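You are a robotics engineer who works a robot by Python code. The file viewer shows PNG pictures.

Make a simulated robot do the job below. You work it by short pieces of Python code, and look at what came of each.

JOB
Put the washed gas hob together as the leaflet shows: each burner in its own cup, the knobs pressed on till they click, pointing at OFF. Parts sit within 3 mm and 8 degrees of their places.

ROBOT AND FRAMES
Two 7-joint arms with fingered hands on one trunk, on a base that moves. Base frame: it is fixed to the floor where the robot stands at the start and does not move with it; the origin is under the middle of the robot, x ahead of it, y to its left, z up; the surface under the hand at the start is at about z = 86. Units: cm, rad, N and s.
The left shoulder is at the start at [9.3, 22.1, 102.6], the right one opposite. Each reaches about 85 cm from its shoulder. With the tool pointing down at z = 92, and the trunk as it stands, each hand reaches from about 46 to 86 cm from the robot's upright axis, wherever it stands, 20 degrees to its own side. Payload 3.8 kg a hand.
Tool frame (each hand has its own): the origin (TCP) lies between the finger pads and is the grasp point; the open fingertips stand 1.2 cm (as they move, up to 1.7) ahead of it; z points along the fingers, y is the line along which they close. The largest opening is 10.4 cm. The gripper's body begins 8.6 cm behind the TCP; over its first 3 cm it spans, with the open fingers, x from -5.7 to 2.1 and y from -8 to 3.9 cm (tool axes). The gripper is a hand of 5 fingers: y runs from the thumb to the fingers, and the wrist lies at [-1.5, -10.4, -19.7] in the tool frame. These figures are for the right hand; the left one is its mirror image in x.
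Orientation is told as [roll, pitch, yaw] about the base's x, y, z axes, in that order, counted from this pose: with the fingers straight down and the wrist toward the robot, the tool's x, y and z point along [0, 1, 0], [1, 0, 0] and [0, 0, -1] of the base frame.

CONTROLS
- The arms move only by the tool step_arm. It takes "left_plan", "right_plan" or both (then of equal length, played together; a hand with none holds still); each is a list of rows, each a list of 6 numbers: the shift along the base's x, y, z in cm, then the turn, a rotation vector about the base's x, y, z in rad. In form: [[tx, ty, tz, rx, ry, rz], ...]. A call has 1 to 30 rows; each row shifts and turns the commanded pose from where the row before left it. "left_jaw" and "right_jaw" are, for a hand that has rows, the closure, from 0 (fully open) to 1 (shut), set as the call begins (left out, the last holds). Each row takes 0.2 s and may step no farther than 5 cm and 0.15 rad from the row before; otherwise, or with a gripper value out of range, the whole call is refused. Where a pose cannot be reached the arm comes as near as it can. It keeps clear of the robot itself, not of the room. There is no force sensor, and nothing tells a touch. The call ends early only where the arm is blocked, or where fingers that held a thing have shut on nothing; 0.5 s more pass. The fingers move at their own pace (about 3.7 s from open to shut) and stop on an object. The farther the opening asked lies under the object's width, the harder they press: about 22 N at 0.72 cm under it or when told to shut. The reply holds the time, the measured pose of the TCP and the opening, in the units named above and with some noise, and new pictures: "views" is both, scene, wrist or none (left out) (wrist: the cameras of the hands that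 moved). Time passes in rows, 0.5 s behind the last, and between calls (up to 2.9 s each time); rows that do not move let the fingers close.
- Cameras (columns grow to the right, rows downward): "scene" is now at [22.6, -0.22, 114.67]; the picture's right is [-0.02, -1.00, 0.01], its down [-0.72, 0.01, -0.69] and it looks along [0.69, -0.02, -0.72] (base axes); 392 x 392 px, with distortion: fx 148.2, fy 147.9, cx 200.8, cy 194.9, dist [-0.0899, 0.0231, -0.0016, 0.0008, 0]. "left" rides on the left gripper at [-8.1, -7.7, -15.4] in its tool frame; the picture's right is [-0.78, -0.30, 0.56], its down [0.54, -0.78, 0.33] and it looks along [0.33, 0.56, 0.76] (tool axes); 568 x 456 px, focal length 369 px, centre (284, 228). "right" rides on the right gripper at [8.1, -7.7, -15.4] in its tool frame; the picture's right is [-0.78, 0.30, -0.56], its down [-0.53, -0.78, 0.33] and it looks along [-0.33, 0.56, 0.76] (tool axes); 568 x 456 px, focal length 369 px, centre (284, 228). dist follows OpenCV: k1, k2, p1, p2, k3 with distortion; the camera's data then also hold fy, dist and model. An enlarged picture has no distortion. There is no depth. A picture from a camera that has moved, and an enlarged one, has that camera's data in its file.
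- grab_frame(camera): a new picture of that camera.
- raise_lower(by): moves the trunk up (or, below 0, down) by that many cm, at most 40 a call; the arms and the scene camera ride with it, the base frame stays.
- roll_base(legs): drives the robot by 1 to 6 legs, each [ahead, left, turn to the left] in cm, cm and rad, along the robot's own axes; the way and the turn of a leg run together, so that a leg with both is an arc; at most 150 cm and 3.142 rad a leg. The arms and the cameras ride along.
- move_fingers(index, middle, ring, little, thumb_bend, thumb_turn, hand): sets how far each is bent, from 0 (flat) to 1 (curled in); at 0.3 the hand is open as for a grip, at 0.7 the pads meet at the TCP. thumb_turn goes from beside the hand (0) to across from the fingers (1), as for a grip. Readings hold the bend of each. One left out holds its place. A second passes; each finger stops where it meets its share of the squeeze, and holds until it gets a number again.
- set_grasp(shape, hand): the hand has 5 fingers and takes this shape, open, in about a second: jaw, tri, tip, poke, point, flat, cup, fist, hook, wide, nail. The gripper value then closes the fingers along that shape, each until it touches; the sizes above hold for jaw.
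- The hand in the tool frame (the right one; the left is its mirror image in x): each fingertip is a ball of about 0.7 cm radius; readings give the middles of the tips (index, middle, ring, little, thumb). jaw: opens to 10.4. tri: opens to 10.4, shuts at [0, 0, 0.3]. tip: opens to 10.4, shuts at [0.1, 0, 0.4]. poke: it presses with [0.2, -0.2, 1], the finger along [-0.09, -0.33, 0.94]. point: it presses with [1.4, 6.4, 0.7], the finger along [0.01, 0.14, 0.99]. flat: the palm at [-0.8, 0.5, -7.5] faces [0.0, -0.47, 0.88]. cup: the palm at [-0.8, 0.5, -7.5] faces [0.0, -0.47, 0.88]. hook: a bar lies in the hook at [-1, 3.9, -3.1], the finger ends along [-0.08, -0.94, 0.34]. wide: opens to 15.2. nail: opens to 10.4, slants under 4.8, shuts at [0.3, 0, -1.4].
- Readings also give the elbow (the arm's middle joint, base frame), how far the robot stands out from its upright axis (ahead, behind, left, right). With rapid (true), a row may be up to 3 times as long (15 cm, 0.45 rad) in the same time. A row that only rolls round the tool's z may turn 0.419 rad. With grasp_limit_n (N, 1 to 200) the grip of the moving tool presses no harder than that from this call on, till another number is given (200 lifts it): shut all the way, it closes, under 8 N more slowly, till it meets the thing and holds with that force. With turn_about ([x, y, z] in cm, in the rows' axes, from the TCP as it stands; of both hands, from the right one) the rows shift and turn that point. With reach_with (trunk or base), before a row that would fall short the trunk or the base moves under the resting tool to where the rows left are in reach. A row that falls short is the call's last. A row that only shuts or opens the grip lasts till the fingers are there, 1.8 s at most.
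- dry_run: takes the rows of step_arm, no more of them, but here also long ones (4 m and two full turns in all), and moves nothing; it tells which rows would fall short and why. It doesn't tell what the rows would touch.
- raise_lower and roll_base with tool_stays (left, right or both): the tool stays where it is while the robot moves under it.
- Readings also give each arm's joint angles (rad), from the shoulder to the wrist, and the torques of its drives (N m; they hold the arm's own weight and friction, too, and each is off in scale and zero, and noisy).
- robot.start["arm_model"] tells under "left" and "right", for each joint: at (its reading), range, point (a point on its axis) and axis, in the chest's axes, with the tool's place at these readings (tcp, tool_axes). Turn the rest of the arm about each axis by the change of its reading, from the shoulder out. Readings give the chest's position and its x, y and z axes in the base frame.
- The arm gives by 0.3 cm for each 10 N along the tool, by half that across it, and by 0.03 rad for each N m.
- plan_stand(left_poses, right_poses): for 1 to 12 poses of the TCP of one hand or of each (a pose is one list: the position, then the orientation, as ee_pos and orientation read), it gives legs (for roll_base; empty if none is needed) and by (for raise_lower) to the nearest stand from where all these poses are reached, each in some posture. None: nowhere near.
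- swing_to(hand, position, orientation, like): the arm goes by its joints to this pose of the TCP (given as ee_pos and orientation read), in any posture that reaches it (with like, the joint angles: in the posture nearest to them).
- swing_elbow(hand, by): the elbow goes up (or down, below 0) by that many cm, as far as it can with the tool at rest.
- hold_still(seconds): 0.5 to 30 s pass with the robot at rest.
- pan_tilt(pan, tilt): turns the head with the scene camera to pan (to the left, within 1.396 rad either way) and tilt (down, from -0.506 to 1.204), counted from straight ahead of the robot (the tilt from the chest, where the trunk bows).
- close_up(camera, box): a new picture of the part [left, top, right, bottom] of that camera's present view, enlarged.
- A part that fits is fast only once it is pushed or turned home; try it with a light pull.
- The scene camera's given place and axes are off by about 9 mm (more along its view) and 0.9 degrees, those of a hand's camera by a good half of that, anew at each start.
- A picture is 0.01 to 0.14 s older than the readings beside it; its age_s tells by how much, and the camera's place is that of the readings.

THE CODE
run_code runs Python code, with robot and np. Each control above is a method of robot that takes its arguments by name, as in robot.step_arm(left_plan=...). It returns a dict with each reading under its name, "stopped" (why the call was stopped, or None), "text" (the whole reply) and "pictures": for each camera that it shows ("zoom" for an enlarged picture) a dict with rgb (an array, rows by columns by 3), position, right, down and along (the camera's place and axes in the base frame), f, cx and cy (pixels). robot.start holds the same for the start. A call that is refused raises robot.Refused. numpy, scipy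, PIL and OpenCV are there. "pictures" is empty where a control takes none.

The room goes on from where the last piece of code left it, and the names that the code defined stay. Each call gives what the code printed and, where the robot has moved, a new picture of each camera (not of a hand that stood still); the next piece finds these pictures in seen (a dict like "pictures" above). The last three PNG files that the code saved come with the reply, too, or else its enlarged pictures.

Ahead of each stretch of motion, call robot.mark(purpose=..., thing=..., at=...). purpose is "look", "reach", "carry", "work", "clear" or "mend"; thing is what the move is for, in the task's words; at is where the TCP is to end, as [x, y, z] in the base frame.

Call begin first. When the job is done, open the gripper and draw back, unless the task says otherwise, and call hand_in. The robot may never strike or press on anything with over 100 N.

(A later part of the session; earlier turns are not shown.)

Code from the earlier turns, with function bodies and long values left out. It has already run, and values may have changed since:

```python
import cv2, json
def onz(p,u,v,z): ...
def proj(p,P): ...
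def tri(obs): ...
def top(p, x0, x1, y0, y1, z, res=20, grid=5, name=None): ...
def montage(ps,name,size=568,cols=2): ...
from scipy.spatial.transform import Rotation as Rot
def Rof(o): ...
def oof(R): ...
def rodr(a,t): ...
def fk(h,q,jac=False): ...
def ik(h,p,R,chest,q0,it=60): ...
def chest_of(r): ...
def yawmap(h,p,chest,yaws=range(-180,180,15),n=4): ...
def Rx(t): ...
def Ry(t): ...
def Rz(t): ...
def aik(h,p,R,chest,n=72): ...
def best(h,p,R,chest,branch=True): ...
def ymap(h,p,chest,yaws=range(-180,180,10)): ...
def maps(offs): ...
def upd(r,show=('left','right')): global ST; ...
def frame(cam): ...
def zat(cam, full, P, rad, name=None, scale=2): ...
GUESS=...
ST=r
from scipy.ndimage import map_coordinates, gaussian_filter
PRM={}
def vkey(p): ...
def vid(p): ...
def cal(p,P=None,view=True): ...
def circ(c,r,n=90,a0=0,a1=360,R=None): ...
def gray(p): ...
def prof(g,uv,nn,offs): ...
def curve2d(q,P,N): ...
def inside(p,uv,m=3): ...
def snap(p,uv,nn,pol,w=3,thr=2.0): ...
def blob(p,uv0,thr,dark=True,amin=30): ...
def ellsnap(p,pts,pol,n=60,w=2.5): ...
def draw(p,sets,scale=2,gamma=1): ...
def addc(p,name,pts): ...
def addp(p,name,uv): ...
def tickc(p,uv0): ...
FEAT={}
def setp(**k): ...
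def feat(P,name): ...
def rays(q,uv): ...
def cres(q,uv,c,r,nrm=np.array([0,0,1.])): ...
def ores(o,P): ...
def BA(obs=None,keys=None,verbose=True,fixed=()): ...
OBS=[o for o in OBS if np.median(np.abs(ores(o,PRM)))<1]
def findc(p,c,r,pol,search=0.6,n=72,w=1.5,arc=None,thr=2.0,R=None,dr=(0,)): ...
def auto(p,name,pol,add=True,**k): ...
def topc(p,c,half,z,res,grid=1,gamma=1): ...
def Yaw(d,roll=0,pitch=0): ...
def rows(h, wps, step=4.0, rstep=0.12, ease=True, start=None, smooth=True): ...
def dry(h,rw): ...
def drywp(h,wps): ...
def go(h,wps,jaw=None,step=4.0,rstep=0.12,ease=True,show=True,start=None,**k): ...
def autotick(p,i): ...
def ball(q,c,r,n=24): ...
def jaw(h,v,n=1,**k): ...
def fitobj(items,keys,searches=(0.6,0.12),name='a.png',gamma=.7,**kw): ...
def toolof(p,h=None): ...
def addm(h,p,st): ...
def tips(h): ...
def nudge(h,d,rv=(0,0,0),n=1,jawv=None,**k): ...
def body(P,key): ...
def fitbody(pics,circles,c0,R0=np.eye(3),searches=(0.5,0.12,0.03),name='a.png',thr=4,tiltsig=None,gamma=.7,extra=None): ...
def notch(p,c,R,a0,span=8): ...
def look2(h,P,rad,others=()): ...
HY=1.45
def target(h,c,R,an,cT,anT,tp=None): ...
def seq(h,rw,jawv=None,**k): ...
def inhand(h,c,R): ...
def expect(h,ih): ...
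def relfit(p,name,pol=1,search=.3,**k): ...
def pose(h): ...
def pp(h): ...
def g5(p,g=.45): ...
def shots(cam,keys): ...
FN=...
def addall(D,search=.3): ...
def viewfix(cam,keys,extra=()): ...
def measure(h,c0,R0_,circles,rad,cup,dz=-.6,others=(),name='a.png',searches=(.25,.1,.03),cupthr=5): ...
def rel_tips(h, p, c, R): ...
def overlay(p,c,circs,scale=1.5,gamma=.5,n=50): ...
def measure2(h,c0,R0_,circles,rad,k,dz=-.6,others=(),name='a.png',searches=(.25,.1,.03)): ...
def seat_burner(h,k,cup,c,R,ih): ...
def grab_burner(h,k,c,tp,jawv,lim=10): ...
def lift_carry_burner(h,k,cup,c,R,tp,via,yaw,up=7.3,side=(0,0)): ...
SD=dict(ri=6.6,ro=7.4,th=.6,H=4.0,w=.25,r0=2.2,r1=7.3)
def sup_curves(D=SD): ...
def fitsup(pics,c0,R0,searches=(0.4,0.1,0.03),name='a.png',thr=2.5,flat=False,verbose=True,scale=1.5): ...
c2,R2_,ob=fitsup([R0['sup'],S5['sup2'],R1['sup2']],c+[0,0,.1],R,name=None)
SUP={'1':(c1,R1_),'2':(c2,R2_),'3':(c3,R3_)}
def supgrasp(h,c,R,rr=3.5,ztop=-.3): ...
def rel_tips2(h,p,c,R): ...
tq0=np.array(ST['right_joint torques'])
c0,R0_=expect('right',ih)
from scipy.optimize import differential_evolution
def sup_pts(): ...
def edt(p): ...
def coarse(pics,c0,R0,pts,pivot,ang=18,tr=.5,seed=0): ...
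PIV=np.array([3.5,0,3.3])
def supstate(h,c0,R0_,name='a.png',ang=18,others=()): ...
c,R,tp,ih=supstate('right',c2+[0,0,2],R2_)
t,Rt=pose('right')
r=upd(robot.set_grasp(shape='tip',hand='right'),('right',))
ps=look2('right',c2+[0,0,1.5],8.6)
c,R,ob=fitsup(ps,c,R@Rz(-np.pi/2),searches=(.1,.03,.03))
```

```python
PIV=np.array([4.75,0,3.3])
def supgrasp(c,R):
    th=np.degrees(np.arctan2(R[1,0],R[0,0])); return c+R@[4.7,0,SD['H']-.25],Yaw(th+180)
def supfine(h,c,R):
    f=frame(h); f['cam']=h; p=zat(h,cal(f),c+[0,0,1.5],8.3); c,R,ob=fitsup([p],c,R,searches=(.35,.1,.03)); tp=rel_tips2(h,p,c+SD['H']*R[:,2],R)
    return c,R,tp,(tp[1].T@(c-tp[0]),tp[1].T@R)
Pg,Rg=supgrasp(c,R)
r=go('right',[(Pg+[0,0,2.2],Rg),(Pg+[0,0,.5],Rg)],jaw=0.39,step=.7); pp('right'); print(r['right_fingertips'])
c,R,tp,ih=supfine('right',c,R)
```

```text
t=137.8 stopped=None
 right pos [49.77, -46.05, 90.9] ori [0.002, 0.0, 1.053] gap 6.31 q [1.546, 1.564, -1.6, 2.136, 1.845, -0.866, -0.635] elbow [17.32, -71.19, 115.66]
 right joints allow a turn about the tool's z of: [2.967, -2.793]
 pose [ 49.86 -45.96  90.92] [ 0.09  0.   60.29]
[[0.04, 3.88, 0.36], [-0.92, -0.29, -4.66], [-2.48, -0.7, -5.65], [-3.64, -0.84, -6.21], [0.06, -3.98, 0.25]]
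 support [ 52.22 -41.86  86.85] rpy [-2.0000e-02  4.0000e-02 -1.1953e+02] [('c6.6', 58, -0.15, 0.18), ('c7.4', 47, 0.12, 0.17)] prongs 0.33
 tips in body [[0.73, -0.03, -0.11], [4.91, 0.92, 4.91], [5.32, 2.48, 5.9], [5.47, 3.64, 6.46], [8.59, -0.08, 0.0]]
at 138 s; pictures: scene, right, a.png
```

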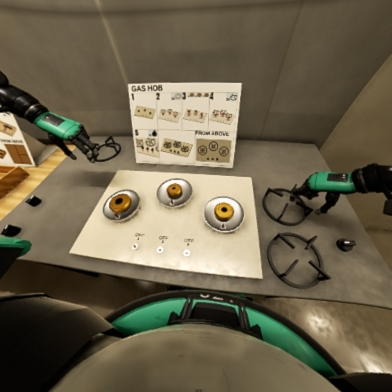

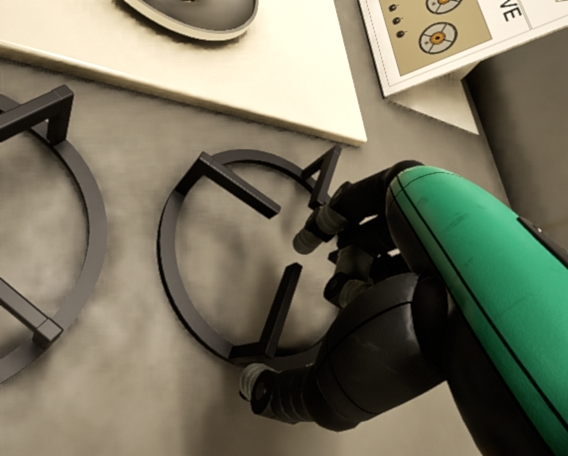

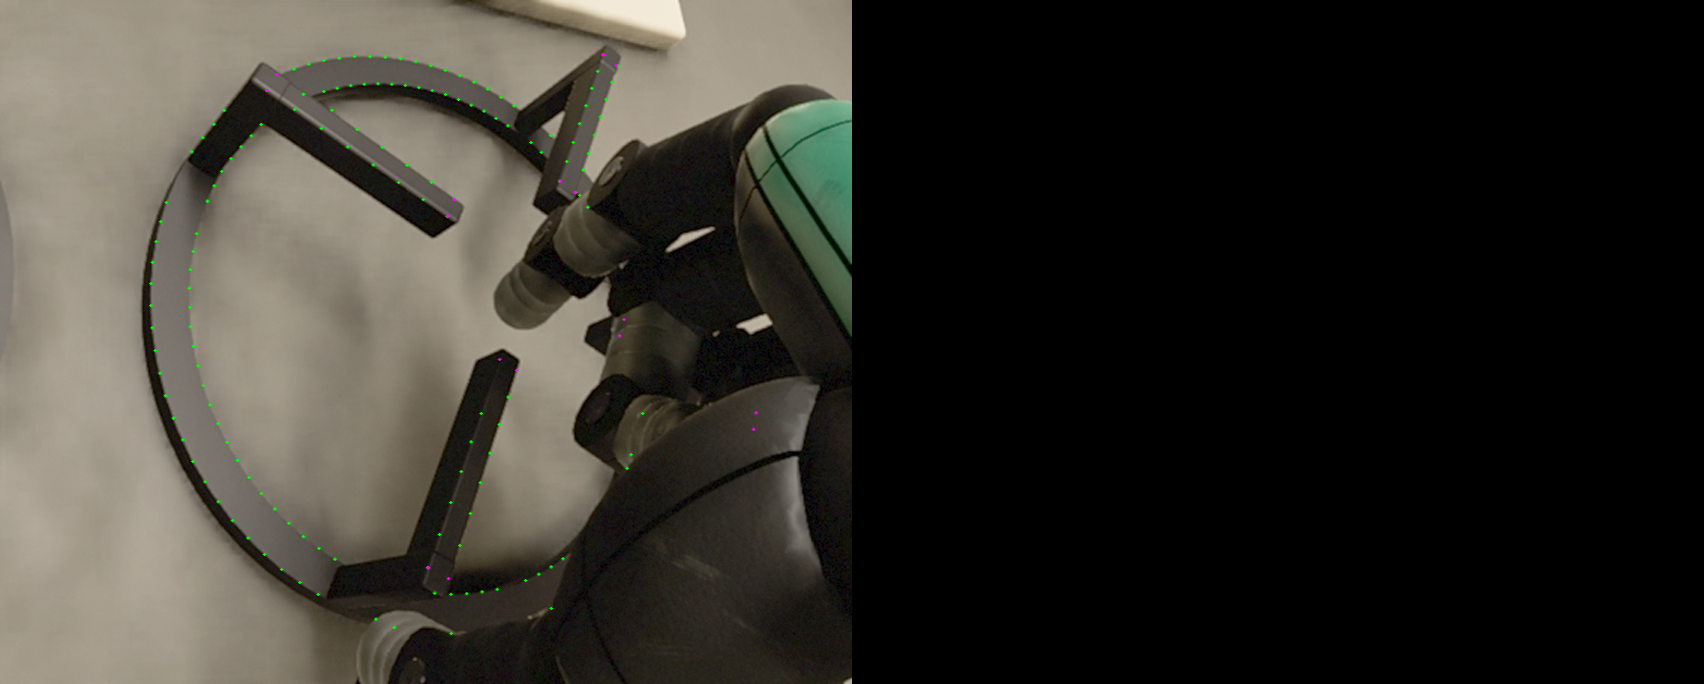

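```python
def tipsb(h,c,R,tp): return (tp[0]+np.array(ST[h+'_fingertips'])@tp[1].T-c-SD['H']*R[:,2])@R
d=R@[0.05,0.05,-0.55]; seq('right',[d*.5,d*.5])
c,R,tp,ih=supfine('right',c,R); L=tipsb('right',c,R,tp)
if abs(L[0,1])<.17 and abs(L[4,1])<.17 and -.85<L[0,2]<-.45:
    seq('right',[[0]*3]*3,jawv=0.655,grasp_limit_n=16)
    c,R,tp,ih=supstate('right',c,R,ang=8)
    if R[2,2]>.995:
        robot.mark(purpose='carry',thing='pan support',at=[49,-7.6,91.7])
        seq('right',[[0,0,.4],[0,0,.6],[0,0,.6],[0,0,.4]])
        c0,R0_=expect('right',ih); c,R,tp,ih=supstate('right',c0,R0_)
```

```text
t=138.6 stopped=None
 right pos [49.78, -46.15, 90.44] ori [0.002, 0.0, 1.053] gap 6.31 q [1.536, 1.564, -1.606, 2.131, 1.843, -0.855, -0.644] elbow [17.13, -71.03, 115.62]
 right joints allow a turn about the tool's z of: [2.967, -2.793]
 pose [ 49.87 -46.07  90.45] [ 9.000e-02 -3.000e-02  6.031e+01]
 support [ 52.27 -41.88  86.89] rpy [-4.0000e-02 -1.3000e-01 -1.1949e+02] [('c6.6', 55, -0.13, 0.17), ('c7.4', 49, 0.11, 0.19)] prongs 0.34
 tips in body [[0.83, -0.01, -0.62], [5.01, 0.95, 4.39], [5.43, 2.51, 5.37], [5.57, 3.67, 5.93], [8.69, -0.06, -0.52]]
t=140.3 stopped=None
 right pos [49.81, -46.15, 90.44] ori [0.002, 0.0, 1.051] gap 4.48 q [1.536, 1.564, -1.606, 2.131, 1.843, -0.853, -0.644] elbow [17.13, -71.03, 115.62]
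 right joints allow a turn about the tool's z of: [2.967, -2.793]
 pose [ 49.89 -46.07  90.45] [ 8.000e-02 -5.000e-02  6.025e+01]
 coarse [-0.19 -0.09  0.05] [-0.5  0.2 -0.4] 0.291
 support [ 52.13 -41.97  86.95] rpy [   0.45   -0.35 -119.57] [('c6.6', 25, 0.24, 0.31), ('c7.4', 33, 0.15, 0.33), ('c6.6', 74, -0.08, 0.33), ('c7.4', 70, 0.1, 0.42)] prongs 0.28
 tips in body [[1.57, 0.19, -0.68], [4.71, 0.96, 5.29], [5.05, 2.6, 6.18], [5.15, 3.88, 6.58], [7.72, 0.08, -0.54]]
 ring bottom lowest z 86.07 tilt 0.6
t=141.5 stopped=None
 right pos [49.66, -46.16, 92.27] ori [0.001, 0.004, 1.051] gap 4.49 q [1.559, 1.573, -1.567, 2.143, 1.857, -0.906, -0.62] elbow [16.95, -71.1, 116.07]
 right joints allow a turn about the tool's z of: [2.967, -2.793]
 pose [ 49.74 -46.14  92.31] [ 0.11  0.21 60.24]
 coarse [0.22 0.13 0.  ] [-0.  -1.9  0.1] 0.243
 support [ 52.02 -42.11  88.64] rpy [  -1.53    0.82 -119.48] [('c6.6', 53, -0.07, 0.21), ('c7.4', 48, 0.09, 0.26), ('c6.6', 78, -0.3, 0.59), ('c7.4', 75, -0.26, 0.57)] prongs 0.34
 tips in body [[1.73, 0.13, -0.57], [5.06, 0.94, 5.53], [5.41, 2.57, 6.18], [5.47, 3.77, 6.66], [7.88, 0.01, -0.65]]
 ring bottom lowest z 87.62 tilt 1.7
at 142 s; pictures: scene, right, a.png
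```

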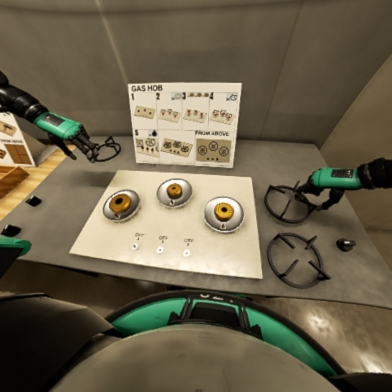

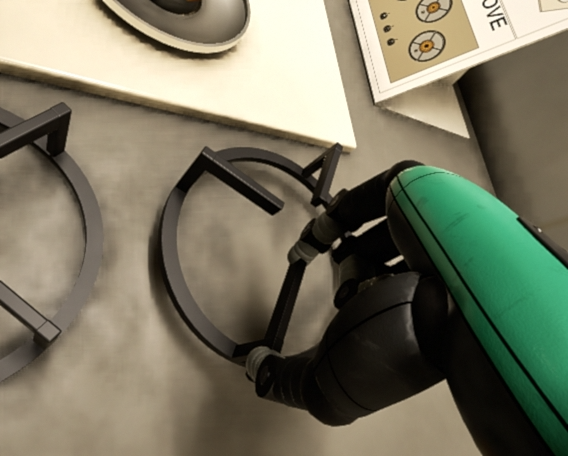

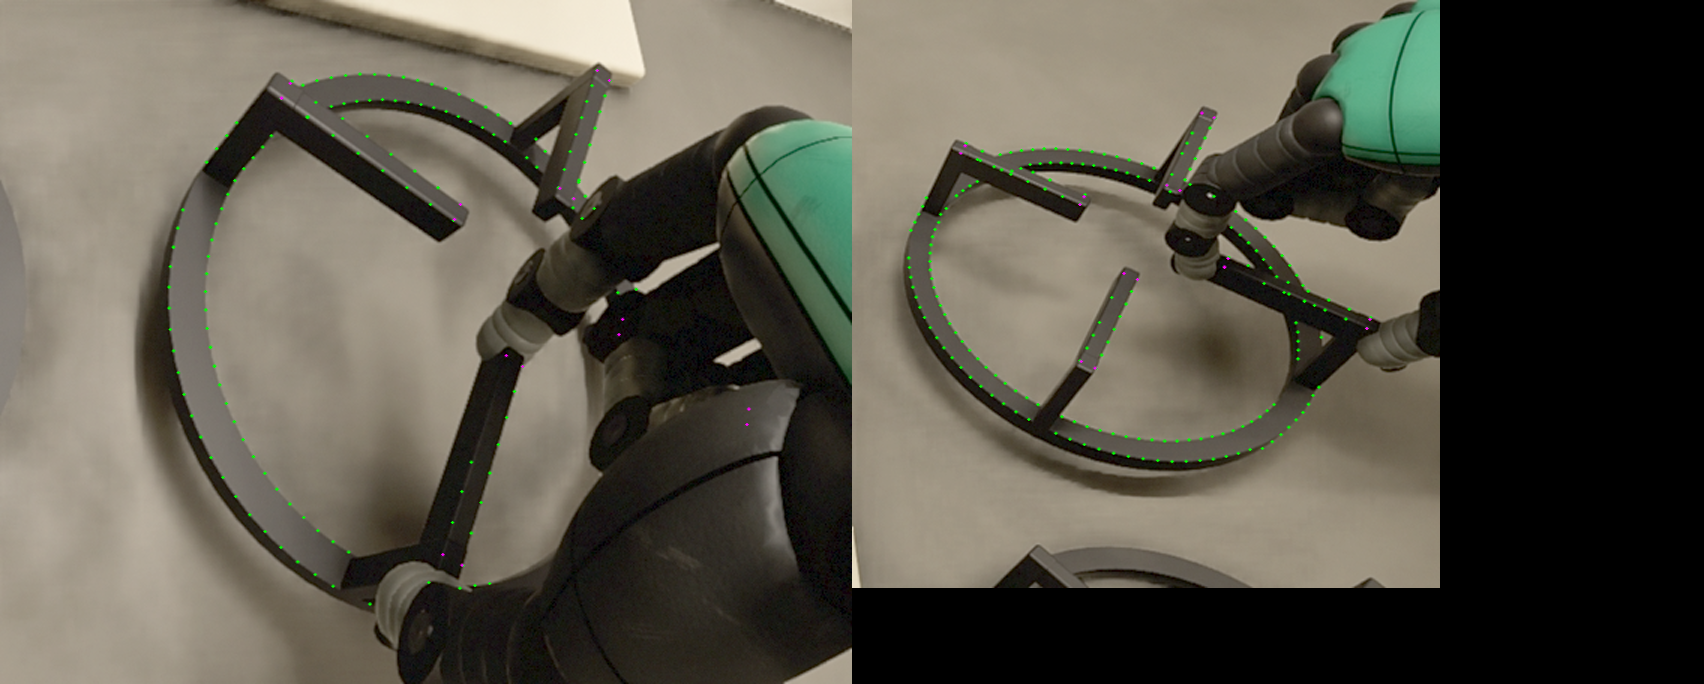

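```python
def fixviews(h,k,others=(),more=()):
    pt=look2(h,np.r_[PRM['tr'+k],88.4],7,others)
    ks=list({'v%d'%vid(p) for p in pt})
    for kk in ks: PRM.setdefault(kk,np.zeros(6))
    ob=[]
    pb=look2(h,np.r_[PRM['bu'+k],90.2],4,others)
    for s in(.25,.05):
        ob=[dict(p=p,kind='c',name='tr%s_rim'%k,uv=auto(p,'tr%s_rim'%k,1,add=False,search=s,thr=5)) for p in pt]
        ob+=[dict(p=p,kind='c',name='bu%s_t'%k,uv=auto(p,'bu%s_t'%k,0,add=False,search=min(s,.15),thr=5)) for p in pb]
        ob=[o for o in ob if len(o['uv'])>12]
        BA(ob+[o for o in OBS if 'v%d'%vid(o['p']) in ks and o['name'][:4]=='tick'],ks,verbose=s<.1)
BK=dict(L='L',M='S',R='M')
Ds=shots('scene',['sp1','sp2','sp3']); addall(Ds); setp(zbu=90.47)
for k in 'LMR':
    PRM['bu'+k]=PRM['cup'+k].copy(); FEAT['bu%s_t'%k]=('bu'+k,'zbu','t'+BK[k]); FEAT['bu%s_h'%k]=('bu'+k,'zbu','h'+BK[k])
    for p in look2('left',np.r_[PRM['cup'+k],90.2],4):
        if p['cam']=='left' and k=='R': continue
        auto(p,'bu%s_h'%k,1,search=.25,thr=4)
    for p in look2('left',np.r_[PRM['cup'+k],88.4],7):
        if p['cam']=='left' and k=='R': continue
        auto(p,'tr%s_rim'%k,1,search=.25,thr=4)
for k in('cupL','cupM','cupR','burL','burM','burS','trayB','trayC'): FN.pop(k,None)
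BA(verbose=['buL','buM','buR','zbu','trL','trM','trR','cupL','cupM','cupR','zcup','zhob'])
def supT(k,z): return np.r_[0.6*PRM['cup'+k]+0.4*PRM['tr'+k],z]
def suptarget(h,c,R,tp,cT,th):
    D=Rz(np.radians(th))@R.T; return cT+D@(tp[0]-c),D@tp[1]
tT,RT=suptarget('right',c,R,tp,supT('M',PRM['ztr'][0]+.8+.6),-135+HY); print(tT,np.degrees(oof(RT)))
t0,_=pose('right'); wp=[([t0[0],t0[1]+1,96.8],None),([tT[0],tT[1]-1,96.8],RT),(tT+[0,0,1.6],RT),(tT,RT)]
drywp('right',wp)
r=go('right',wp,step=2.5); pp('right')
fixviews('right','M',others=('left',))
c0,R0_=expect('right',ih); c,R,tp,ih=supstate('right',c0,R0_,others=('left',),ang=10); print(c[:2]-PRM['trM'],c[:2]-PRM['cupM'])
```

```text
zhob [87.27] +- [0.164]
zcup [89.05] +- [0.163]
cupL [44.8, 12.63] +- [0.035, 0.035]
cupM [52.24, -4.17] +- [0.029, 0.028]
cupR [45.7, -21.33] +- [0.025, 0.024]
trL [44.8, 12.74] +- [0.037, 0.037]
trM [52.2, -4.16] +- [0.031, 0.029]
trR [45.84, -21.43] +- [0.026, 0.024]
zbu [90.44] +- [0.163]
buL [44.8, 12.71] +- [0.037, 0.037]
buM [52.21, -4.21] +- [0.032, 0.03]
buR [45.76, -21.4] +- [0.029, 0.027]
median res 0.1 worst [('burM_h', 37, 0.33), ('trM_rim', 25, 0.29), ('tick3', 0, 0.27), ('trayA2_rim', 3, 0.25), ('trL_rim', 25, 0.24), ('burM_h', 24, 0.23), ('trayA_rim', 7, 0.22), ('tick1', 25, 0.19)]
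[49.03361474 -7.5964765  93.58654361] [ 0.21800327 -1.54639498 46.20907793]
4 rows: every row is in reach
t=146.4 stopped=None
 right pos [49.02, -7.71, 93.83] ori [0.005, -0.028, 0.809] gap 4.49 q [1.676, 0.365, -1.644, 2.021, 0.965, -1.086, 1.007] elbow [42.64, -49.76, 115.55]
 right joints allow a turn about the tool's z of: [2.443, -3.491]
 pose [49.09 -7.64 93.84] [ 0.33 -1.64 46.35]
v23 [0.0028, 0.0126, -0.002, -0.0001, -0.0002, 0.0001] +- 
v68 [0.0129, 0.0376, -0.0144, -0.0017, 0.0, -0.0008] +- 
v67 [-0.0273, -0.0261, -0.0369, 0.0001, -0.0, 0.0001] +- 
median res 0.17 worst [('trM_rim', 23, 0.22), ('buM_t', 68, 0.19), ('trM_rim', 67, 0.17), ('buM_t', 67, 0.17), ('trM_rim', 68, 0.13), ('buM_t', 23, 0.13)]
 coarse [ 0.07 -0.02 -0.11] [ 0.  -0.2 -0.3] 0.233
 support [52.36 -4.22 90.18] rpy [-2.000e-02  1.200e-01 -1.335e+02] [('c6.6', 53, -0.12, 0.22), ('c7.4', 50, -0.02, 0.22), ('c6.6', 55, 0.13, 0.35), ('c7.4', 58, 0.19, 0.26), ('c6.6', 73, -0.06, 0.16), ('c7.4', 80, -0.06, 0.2)] prongs 0.5
 tips in body [[1.74, 0.1, -0.46], [5.08, 0.92, 5.63], [5.44, 2.55, 6.28], [5.5, 3.75, 6.76], [7.91, -0.1, -0.58]]
code73:22: RuntimeWarning: invalid value encountered in arccos
  print(' ring bottom lowest z',round(circ(c-.8*R[:,2],7.39,R=R)[0][:,2].min(),2),'tilt',round(np.degrees(np.arccos(R[2,2])),1))
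 ring bottom lowest z 89.36 tilt nan
[ 0.16000204 -0.06249014] [ 0.11342804 -0.05665341]
at 146 s; pictures: scene, right, a.png
```

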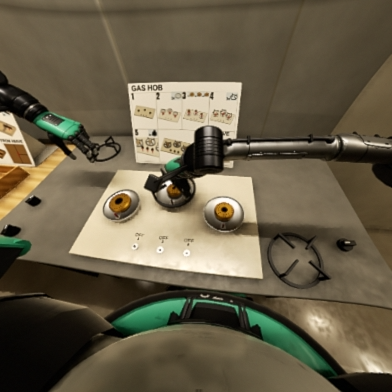

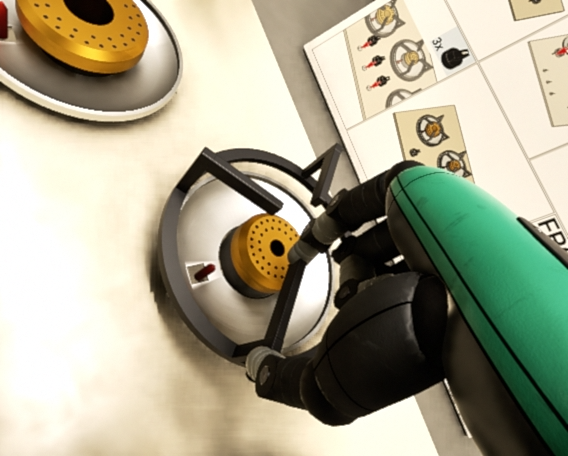

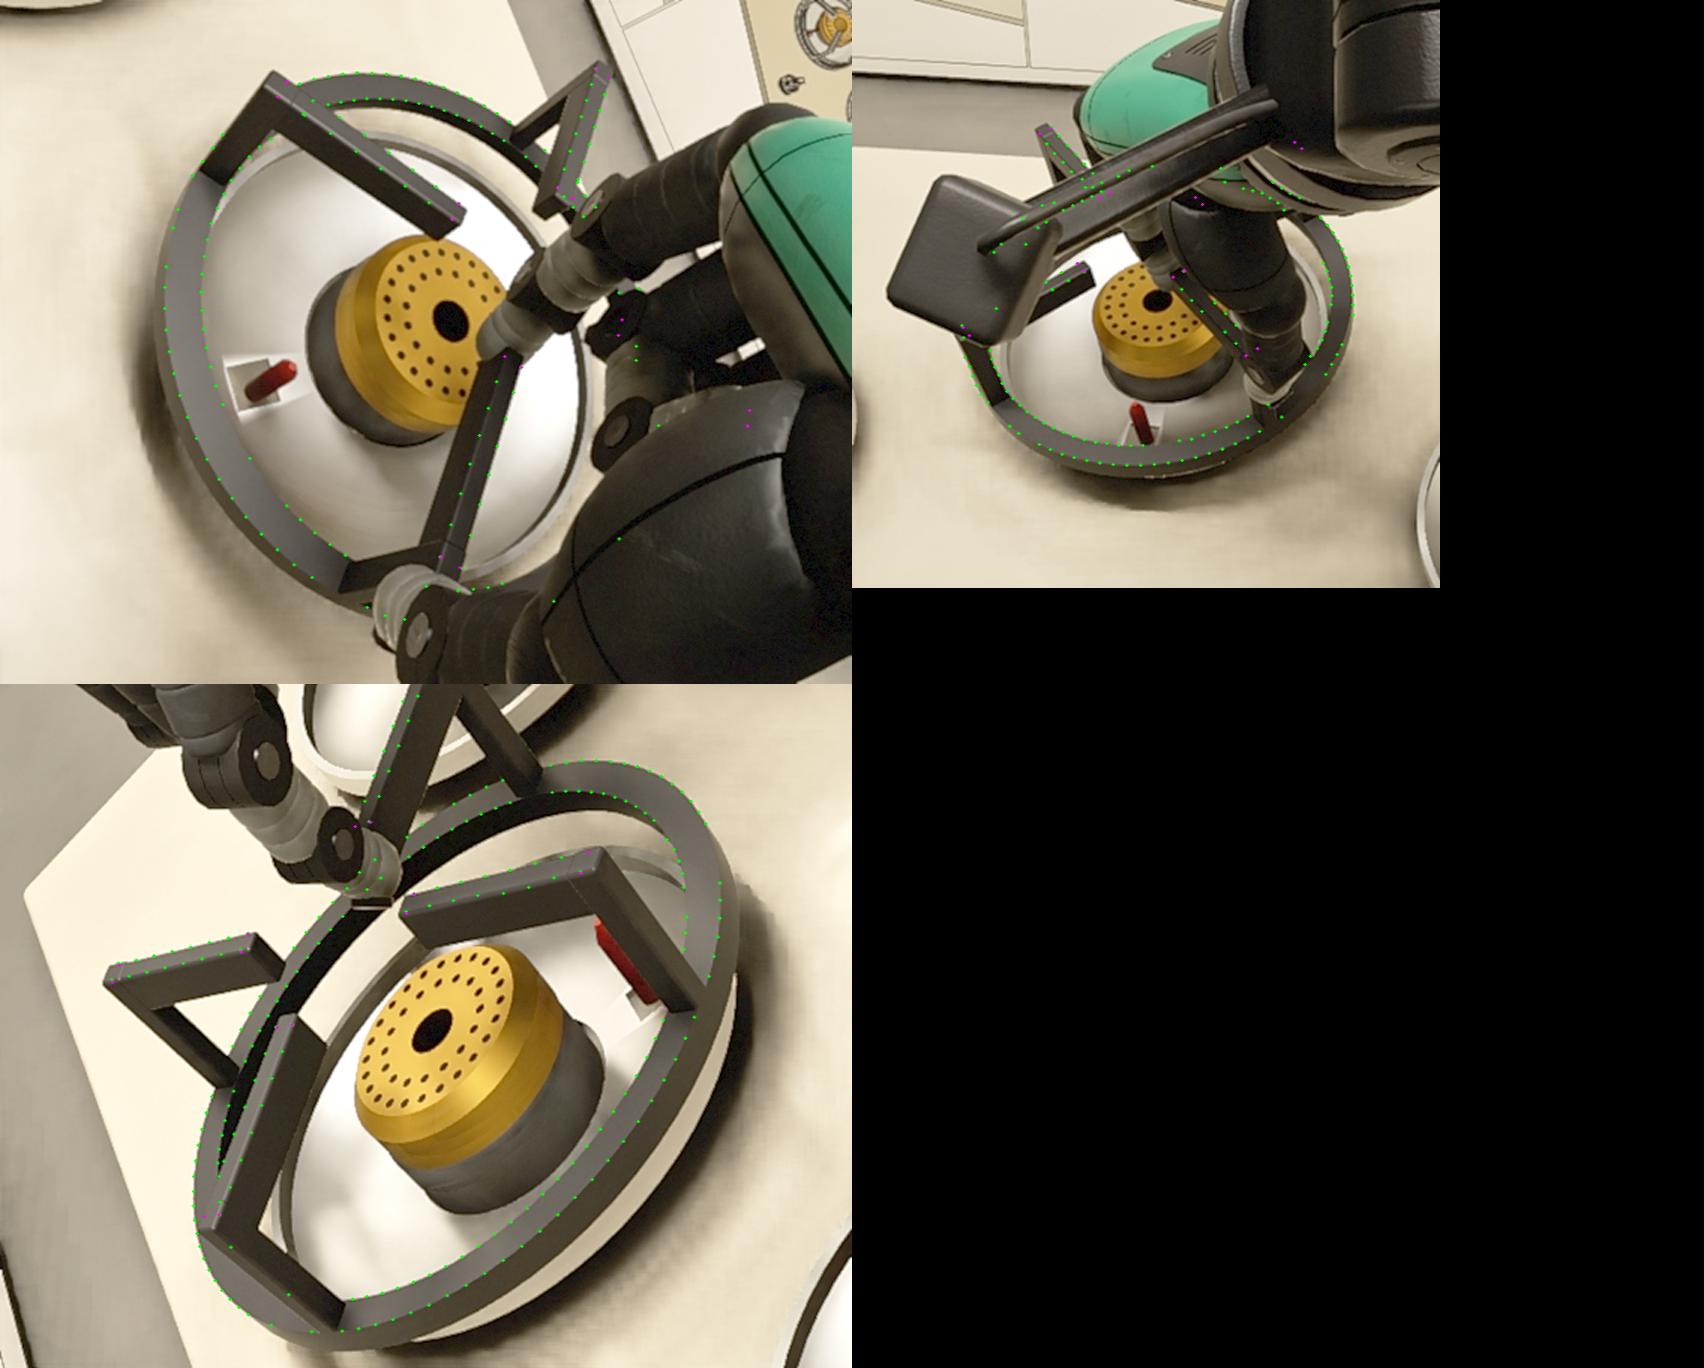

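```python
def ortho(R): return Rot.from_matrix(R).as_matrix()
def seat_sup(h,k,c,R,ih,others=()):
    e=c[:2]-PRM['tr'+k]; dz=PRM['ztr'][0]+.8-.45-c[2]
    seq(h,[[-e[0],-e[1],dz*.2],[0,0,dz*.4],[0,0,dz*.4]])
    fixviews(h,k,others=others); c0,R0_=expect(h,ih); c,R,tp,ih=supstate(h,c0,ortho(R0_),others=others,ang=8); print(c[:2]-PRM['tr'+k],c[:2]-PRM['cup'+k])
    if R[2,2]>np.cos(np.radians(1.6)) and np.linalg.norm(c[:2]-PRM['tr'+k])<.25:
        d=supT(k,PRM['zhob'][0]+.8-.08)-c
        seq(h,[[d[0]*.8,d[1]*.8,d[2]*.4],[0,0,d[2]*.4],[0,0,d[2]*.2]])
        fixviews(h,k,others=others); c0,R0_=expect(h,ih); c,R,tp,ih=supstate(h,c0,ortho(R0_),others=others,ang=8); print(c[:2]-PRM['tr'+k],c[:2]-PRM['cup'+k])
    return c,R,ih
c,R,ih=seat_sup('right','M',c,R,ih,('left',))
```

```text
t=147.5 stopped=None
 right pos [48.92, -7.67, 92.51] ori [0.005, -0.028, 0.809] gap 4.49 q [1.653, 0.361, -1.662, 2.018, 0.93, -1.077, 1.018] elbow [42.58, -49.62, 114.97]
 right joints allow a turn about the tool's z of: [2.269, -3.491]
 pose [48.95 -7.65 92.51] [ 0.34 -1.58 46.37]
v69 [0.0411, -0.0645, -0.051, 0.0003, 0.0011, -0.0007] +- 
v23 [-0.0023, 0.0003, 0.0062, -0.0004, 0.0, -0.0001] +- 
v67 [-0.0014, 0.0069, -0.0495, 0.0005, -0.0008, 0.0002] +- 
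median res 0.16 worst [('buM_t', 23, 0.21), ('buM_t', 69, 0.17), ('trM_rim', 23, 0.16), ('trM_rim', 67, 0.16), ('trM_rim', 69, 0.15), ('buM_t', 67, 0.15)]
 coarse [0.05 0.06 0.08] [-0.7 -0.1 -0.1] 0.249
 support [52.17 -4.13 88.94] rpy [   0.37    0.72 -133.43] [('c6.6', 51, -0.35, 0.49), ('c7.4', 50, 0.11, 0.21), ('c6.6', 49, 0.14, 0.57), ('c7.4', 55, 0.28, 0.38), ('c6.6', 75, 0.02, 0.18), ('c7.4', 80, -0.06, 0.13)] prongs 0.52
 tips in body [[1.74, 0.11, -0.45], [5.1, 0.85, 5.64], [5.46, 2.48, 6.31], [5.51, 3.67, 6.8], [7.91, -0.09, -0.59]]
 ring bottom lowest z 88.03 tilt 0.8
[-0.02335649  0.02924267] [-0.06993048  0.0350794 ]
t=148.2 stopped=None
 right pos [48.85, -7.75, 91.67] ori [0.005, -0.028, 0.809] gap 4.49 q [1.635, 0.363, -1.674, 2.018, 0.906, -1.068, 1.023] elbow [42.39, -49.74, 114.33]
 right joints allow a turn about the tool's z of: [2.269, -3.491]
 pose [48.88 -7.71 91.74] [ 0.3  -1.6  46.38]
v70 [-0.0048, 0.0328, 0.0739, -0.0003, 0.0005, -0.0001] +- 
v23 [-0.0022, 0.0037, -0.0126, -0.0001, -0.0001, -0.0002] +- 
v67 [-0.0059, -0.0011, -0.0345, 0.0005, -0.0006, 0.0] +- 
median res 0.16 worst [('buM_t', 67, 0.28), ('trM_rim', 70, 0.2), ('buM_t', 70, 0.16), ('buM_t', 23, 0.16), ('trM_rim', 23, 0.14), ('trM_rim', 67, 0.11)]
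 coarse [ 0.09  0.01 -0.02] [ 0.9 -0.   0.1] 0.277
 support [52.18 -4.25 88.05] rpy [-1.2000e-01  1.1000e-01 -1.3342e+02] [('c6.6', 39, -0.11, 0.27), ('c7.4', 49, 0.0, 0.21), ('c6.6', 49, 0.07, 0.24), ('c7.4', 55, 0.18, 0.3), ('c6.6', 41, -0.0, 0.13), ('c7.4', 72, -0.02, 0.16)] prongs 0.41
 tips in body [[1.75, 0.1, -0.43], [5.11, 0.91, 5.65], [5.46, 2.55, 6.3], [5.52, 3.75, 6.78], [7.92, -0.1, -0.56]]
 ring bottom lowest z 87.23 tilt 0.2
[-0.01900086 -0.09411811] [-0.06557485 -0.08828138]
at 148 s; pictures: scene, right, a.png
```

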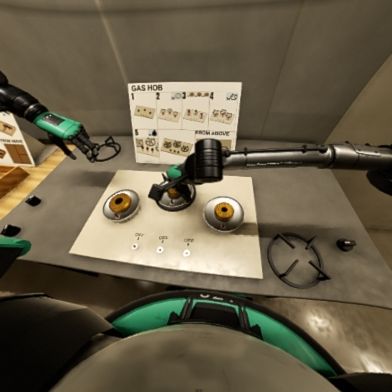

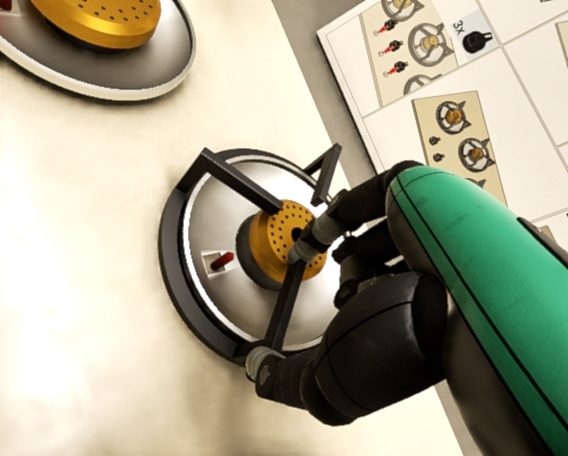

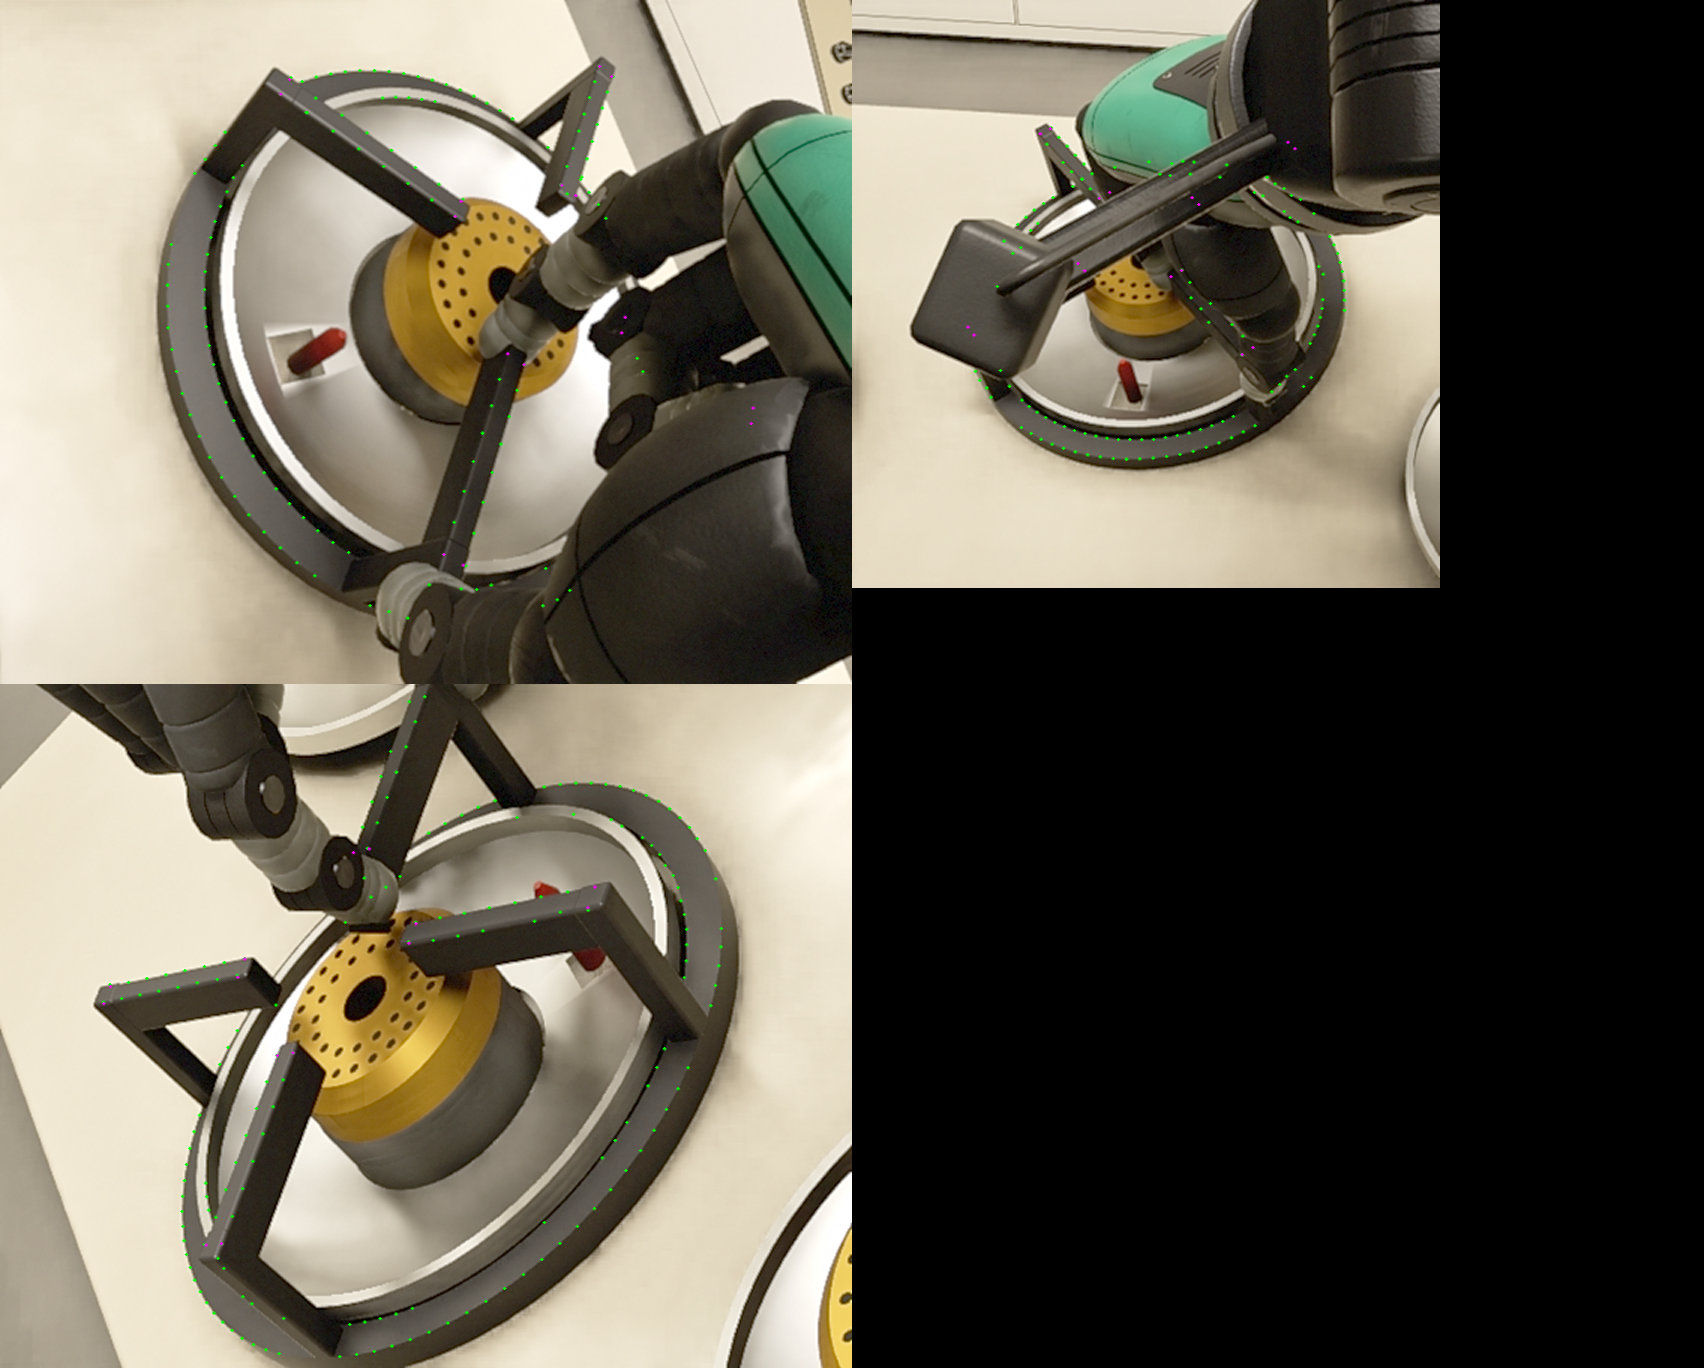

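```python
robot.mark(purpose='clear',thing='pan support',at=[48.9,-7.7,97])
nudge('right',[0,0,0],n=3,jawv=0.39)
c,R,tp,ih=supstate('right',c,ortho(R),others=('left',),ang=5,name=None); print(c[:2]-PRM['cupM'])
t,Rt=pose('right')
c3,R3_=SUP['3']; R3_=R3_@Rz(np.pi); Pg,Rg=supgrasp(c3,R3_)
sh=np.array([3.5,7.0])-ST['robot x, y, heading'][:2]; print(sh)
robot.mark(purpose='reach',thing='pan support',at=Pg.round(1).tolist())
wp=[(t+[0,0,4.5],None),([46,-16,97],Rg),(np.r_[Pg[:2]-sh,96],Rg)]
drywp('right',wp)
r=go('right',wp,step=4.5); pp('right')
ps=look2('left',c+[0,0,1.5],8.6); cM,RM,ob=fitsup(ps,c,ortho(R),searches=(.15,.03,.03)); print(cM[:2]-PRM['cupM'])
r=upd(robot.roll_base(legs=[[float(sh[0]),float(sh[1]),0]])); print(r['robot x, y, heading'])
```

```text
t=149.9 stopped=None
 right pos [48.83, -7.73, 91.64] ori [0.005, -0.028, 0.809] gap 6.29 q [1.634, 0.363, -1.674, 2.016, 0.904, -1.068, 1.025] elbow [42.33, -49.46, 114.14]
 right joints allow a turn about the tool's z of: [2.269, -3.491]
 pose [48.86 -7.68 91.71] [ 0.3  -1.6  46.36]
 coarse [ 0.01  0.01 -0.05] [ 0.1  0.2 -0.1] 0.271
 support [52.21 -4.24 88.02] rpy [-1.0000e-02 -5.0000e-02 -1.3345e+02] [('c6.6', 46, -0.07, 0.24), ('c7.4', 51, 0.07, 0.27), ('c6.6', 55, 0.08, 0.29), ('c7.4', 56, 0.08, 0.28), ('c6.6', 54, -0.02, 0.16), ('c7.4', 73, -0.01, 0.16)] prongs 0.52
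 tips in body [[0.94, -0.04, -0.44], [5.28, 0.89, 4.63], [5.6, 2.48, 5.42], [5.73, 3.72, 6.02], [8.79, -0.19, -0.52]]
 ring bottom lowest z 87.21 tilt 0.1
[-0.03431757 -0.07203602]
[-6.27 26.74]
3 rows: right hand would fall short: row 3 (row 3: joint 4 at its end (1 is at the shoulder); short by 45.4 cm and 0.0 rad; another posture of the arm reaches the last pose; with reach_with the robot looks for a place from which the rows are in reach)
t=151.9 stopped=None
 right pos [44.5, -26.94, 96.61] ori [0.0, 0.0, 0.803] gap 6.3 q [1.73, 1.126, -1.609, 2.512, 1.18, -1.03, 0.695] elbow [29.48, -66.96, 116.8]
 right hand out of reach, approached as far as the arm can: row 7 (row 7: joint 4 at its end (1 is at the shoulder); short by 4.1 cm and 0.0 rad)
 right joints allow a turn about the tool's z of: [0.0, -3.665]
 pose [ 44.54 -26.85  96.68] [-2.000e-02 -0.000e+00  4.603e+01]
 support [52.19 -4.24 88.05] rpy [ 5.0000e-02 -4.0000e-02 -1.3334e+02] [('c6.6', 47, 0.03, 0.13), ('c7.4', 78, -0.03, 0.26), ('c6.6', 69, -0.05, 0.29), ('c7.4', 77, -0.2, 0.23)] prongs 0.43
[-0.05158027 -0.0771361 ]
t=154.7 stopped=None
 left pos [47.51, 53.59, 100.01] ori [0.005, 0.003, -1.57] gap 6.23 q [1.197, 1.3, -0.822, 1.251, 2.021, -1.81, -1.541] elbow [17.65, 57.21, 113.73]
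 right pos [38.31, 0.58, 96.54] ori [-0.002, 0.002, 0.806] gap 6.3 q [1.73, 1.126, -1.609, 2.512, 1.178, -1.03, 0.695] elbow [23.14, -39.63, 116.99]
[3.33, 7.69, 0.006]
at 155 s; pictures: scene, right, left, a.png
```

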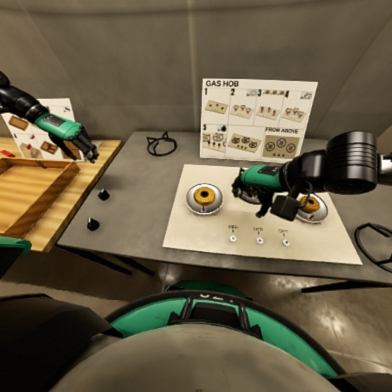

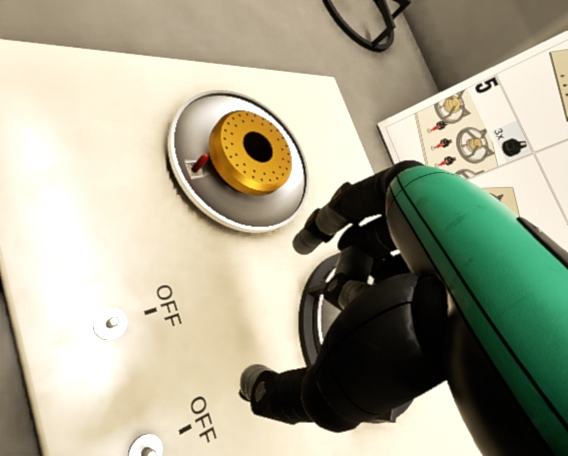

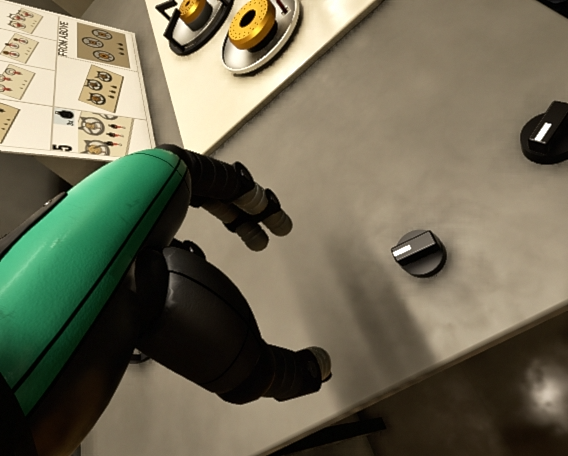

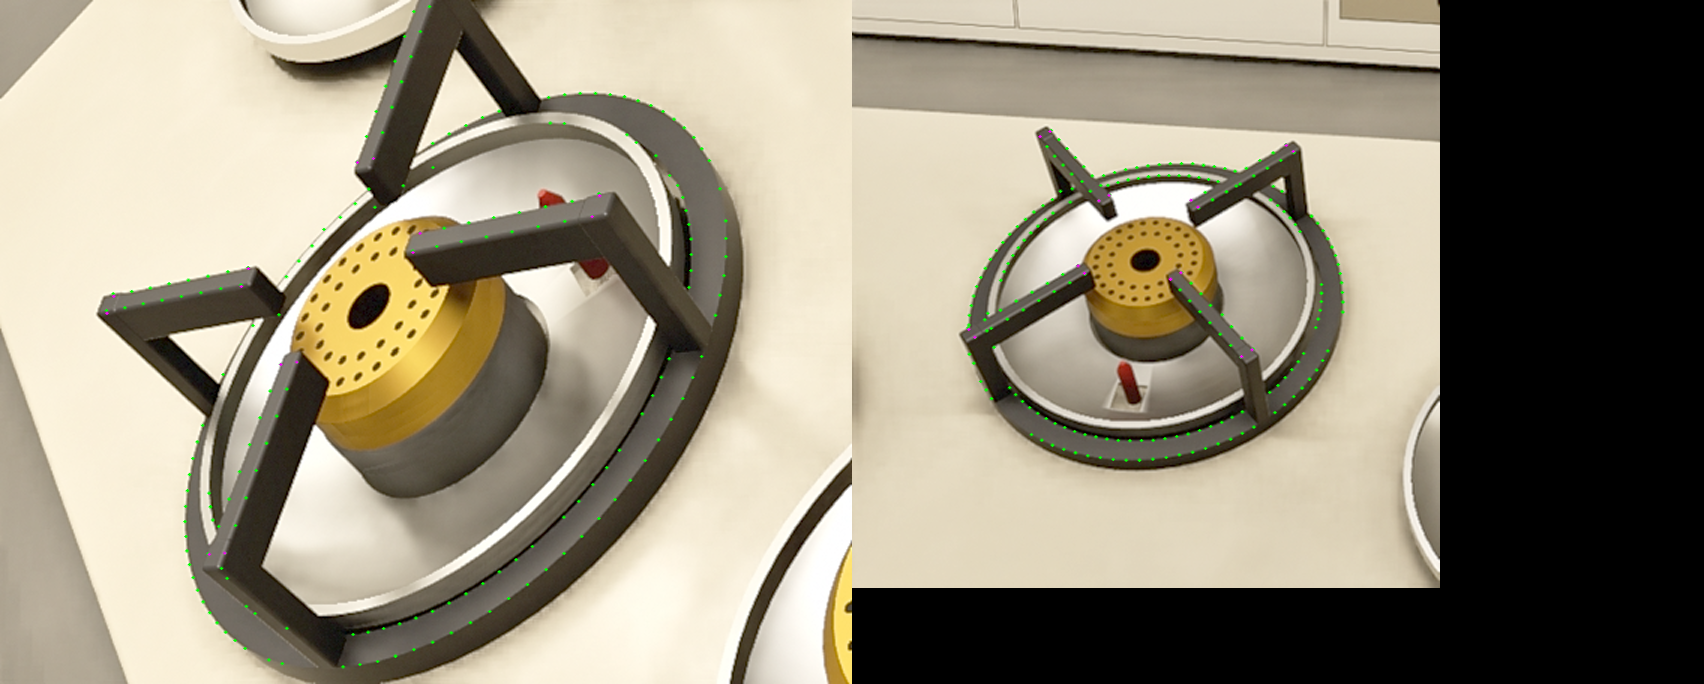

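```python
GUESS['kn1']=([42.1,50.8,87.7],2.6);GUESS['kn2']=([30.7,48.2,87.7],2.6);GUESS['kn3']=([39.9,-57.3,87.7],2.6)
R8=shots('right',['sp1','sp2']); L9=shots('left',['kn1','kn2']); S6=shots('scene',['sp1','sp2','sp3','kn1','kn2','sup1'])
addall(R8); addall(S6)
for p in look2('right',np.r_[PRM['trL'],88.4],7,('left',)): auto(p,'trL_rim',1,search=.3,thr=5)
BA(verbose=['tick1','tick2','tick3','zhob'])
def okwp(h,wps):
    p,R=pose(h); rw=[]
    for q,Q in wps:
        Q=R if Q is None else Q; q=np.array(q,float); rw.append([float(x) for x in np.r_[q-p,Rot.from_matrix(Q@R.T).as_rotvec()]]); p,R=q,Q
    r=robot.dry_run(**{h+'_plan':rw}); ok='every row is in reach' in r['text']
    if not ok: print(r['text'])
    return ok
wp=[([42,-7,96.5],Rg),([41,-22,96.5],Rg),(Pg+[.5,2,5],Rg),(Pg+[0,0,2.2],Rg)]
print(okwp('right',wp+[(Pg,Rg),(Pg+[0,1,6.5],Rg),([42.4,-24.8,96.8],Rg),([42.4,-24.8,91.6],Rg)]))
c1,R1_=SUP['1']; R1_=R1_@Rz(np.pi/2); P1,Q1=supgrasp(c1,R1_); print(P1,np.degrees(oof(Q1)))
print(okwp('left',[(P1+[-1,0,5],Q1),(P1,Q1),(P1+[-1,0,6.5],Q1),([41.4,15.9,96.8],Yaw(-43.5)),([41.4,15.9,91.6],None)]))
```

```text
zhob [87.25] +- [0.16]
tick1 [34.56, 2.86] +- [0.03, 0.029]
tick2 [34.76, -4.63] +- [0.027, 0.027]
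tick3 [34.96, -12.12] +- [0.026, 0.026]
median res 0.1 worst [('burM_h', 37, 0.33), ('trM_rim', 25, 0.29), ('tick3', 0, 0.25), ('trayA2_rim', 3, 0.25), ('trL_rim', 25, 0.25), ('trayA_rim', 7, 0.23), ('burM_h', 24, 0.23), ('tick1', 25, 0.18)]
True
[70.006753   38.04554922 90.49349601] [ 0.          0.         -7.07368511]
True
at 155 s; pictures: scene, 846_zoom.png, 848_zoom.png, 850_zoom.png
```

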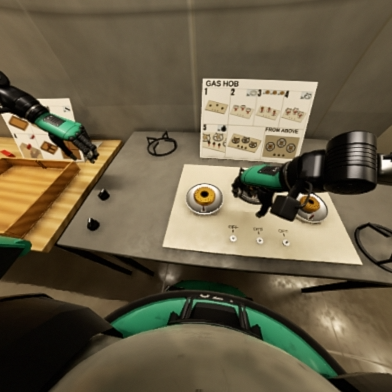

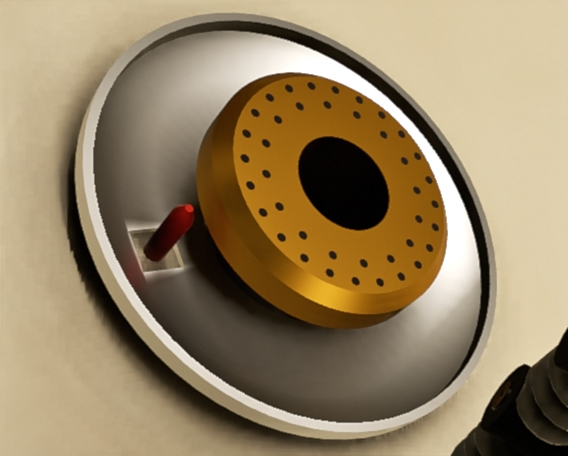

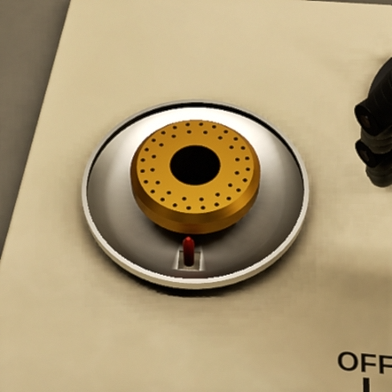

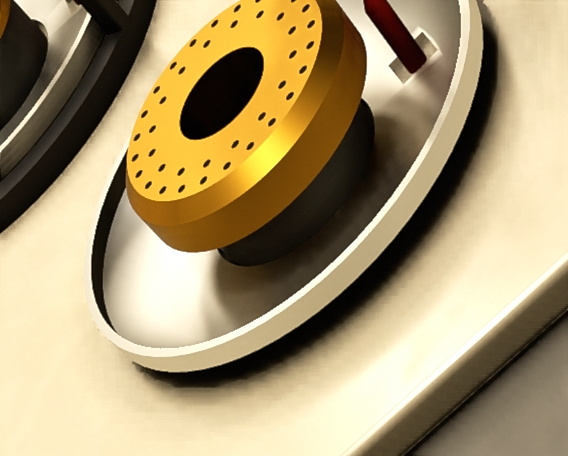

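```python
r=go('right',wp,step=4.5); t,Rt=pp('right')
if np.linalg.norm(t-wp[-1][0])<.6:
    r=go('right',[(Pg+[0,0,.5],Rg)],step=1); pp('right')
    c,R,tp,ih=supfine('right',c3,ortho(R3_))
```

```text
t=158.4 stopped=None
 right pos [31.3, -45.07, 92.68] ori [0.0, 0.0, 0.806] gap 6.3 q [1.799, 2.142, -1.733, 1.827, 2.1, -1.255, -1.227] elbow [-5.05, -40.92, 114.66]
 right joints allow a turn about the tool's z of: [3.491, -1.745]
 pose [ 31.4  -44.91  92.69] [-1.00e-02 -0.00e+00  4.62e+01]
t=159.3 stopped=None
 right pos [31.52, -45.07, 90.94] ori [-0.001, -0.002, 0.797] gap 6.3 q [1.796, 2.135, -1.782, 1.813, 2.1, -1.21, -1.253] elbow [-4.77, -40.87, 114.49]
 right joints allow a turn about the tool's z of: [3.491, -1.92]
 pose [ 31.53 -44.98  90.9 ] [ 4.000e-02 -6.000e-02  4.573e+01]
 support [ 34.75 -41.52  86.7 ] rpy [ 1.0000e-02  1.1000e-01 -1.3398e+02] [('c6.6', 58, -0.16, 0.24), ('c7.4', 52, 0.11, 0.18)] prongs 0.29
 tips in body [[0.88, 0.02, -0.08], [5.01, 0.93, 5.03], [5.39, 2.49, 5.85], [5.5, 3.75, 6.52], [8.73, -0.13, 0.04]]
at 159 s; pictures: scene, right, a.png
```

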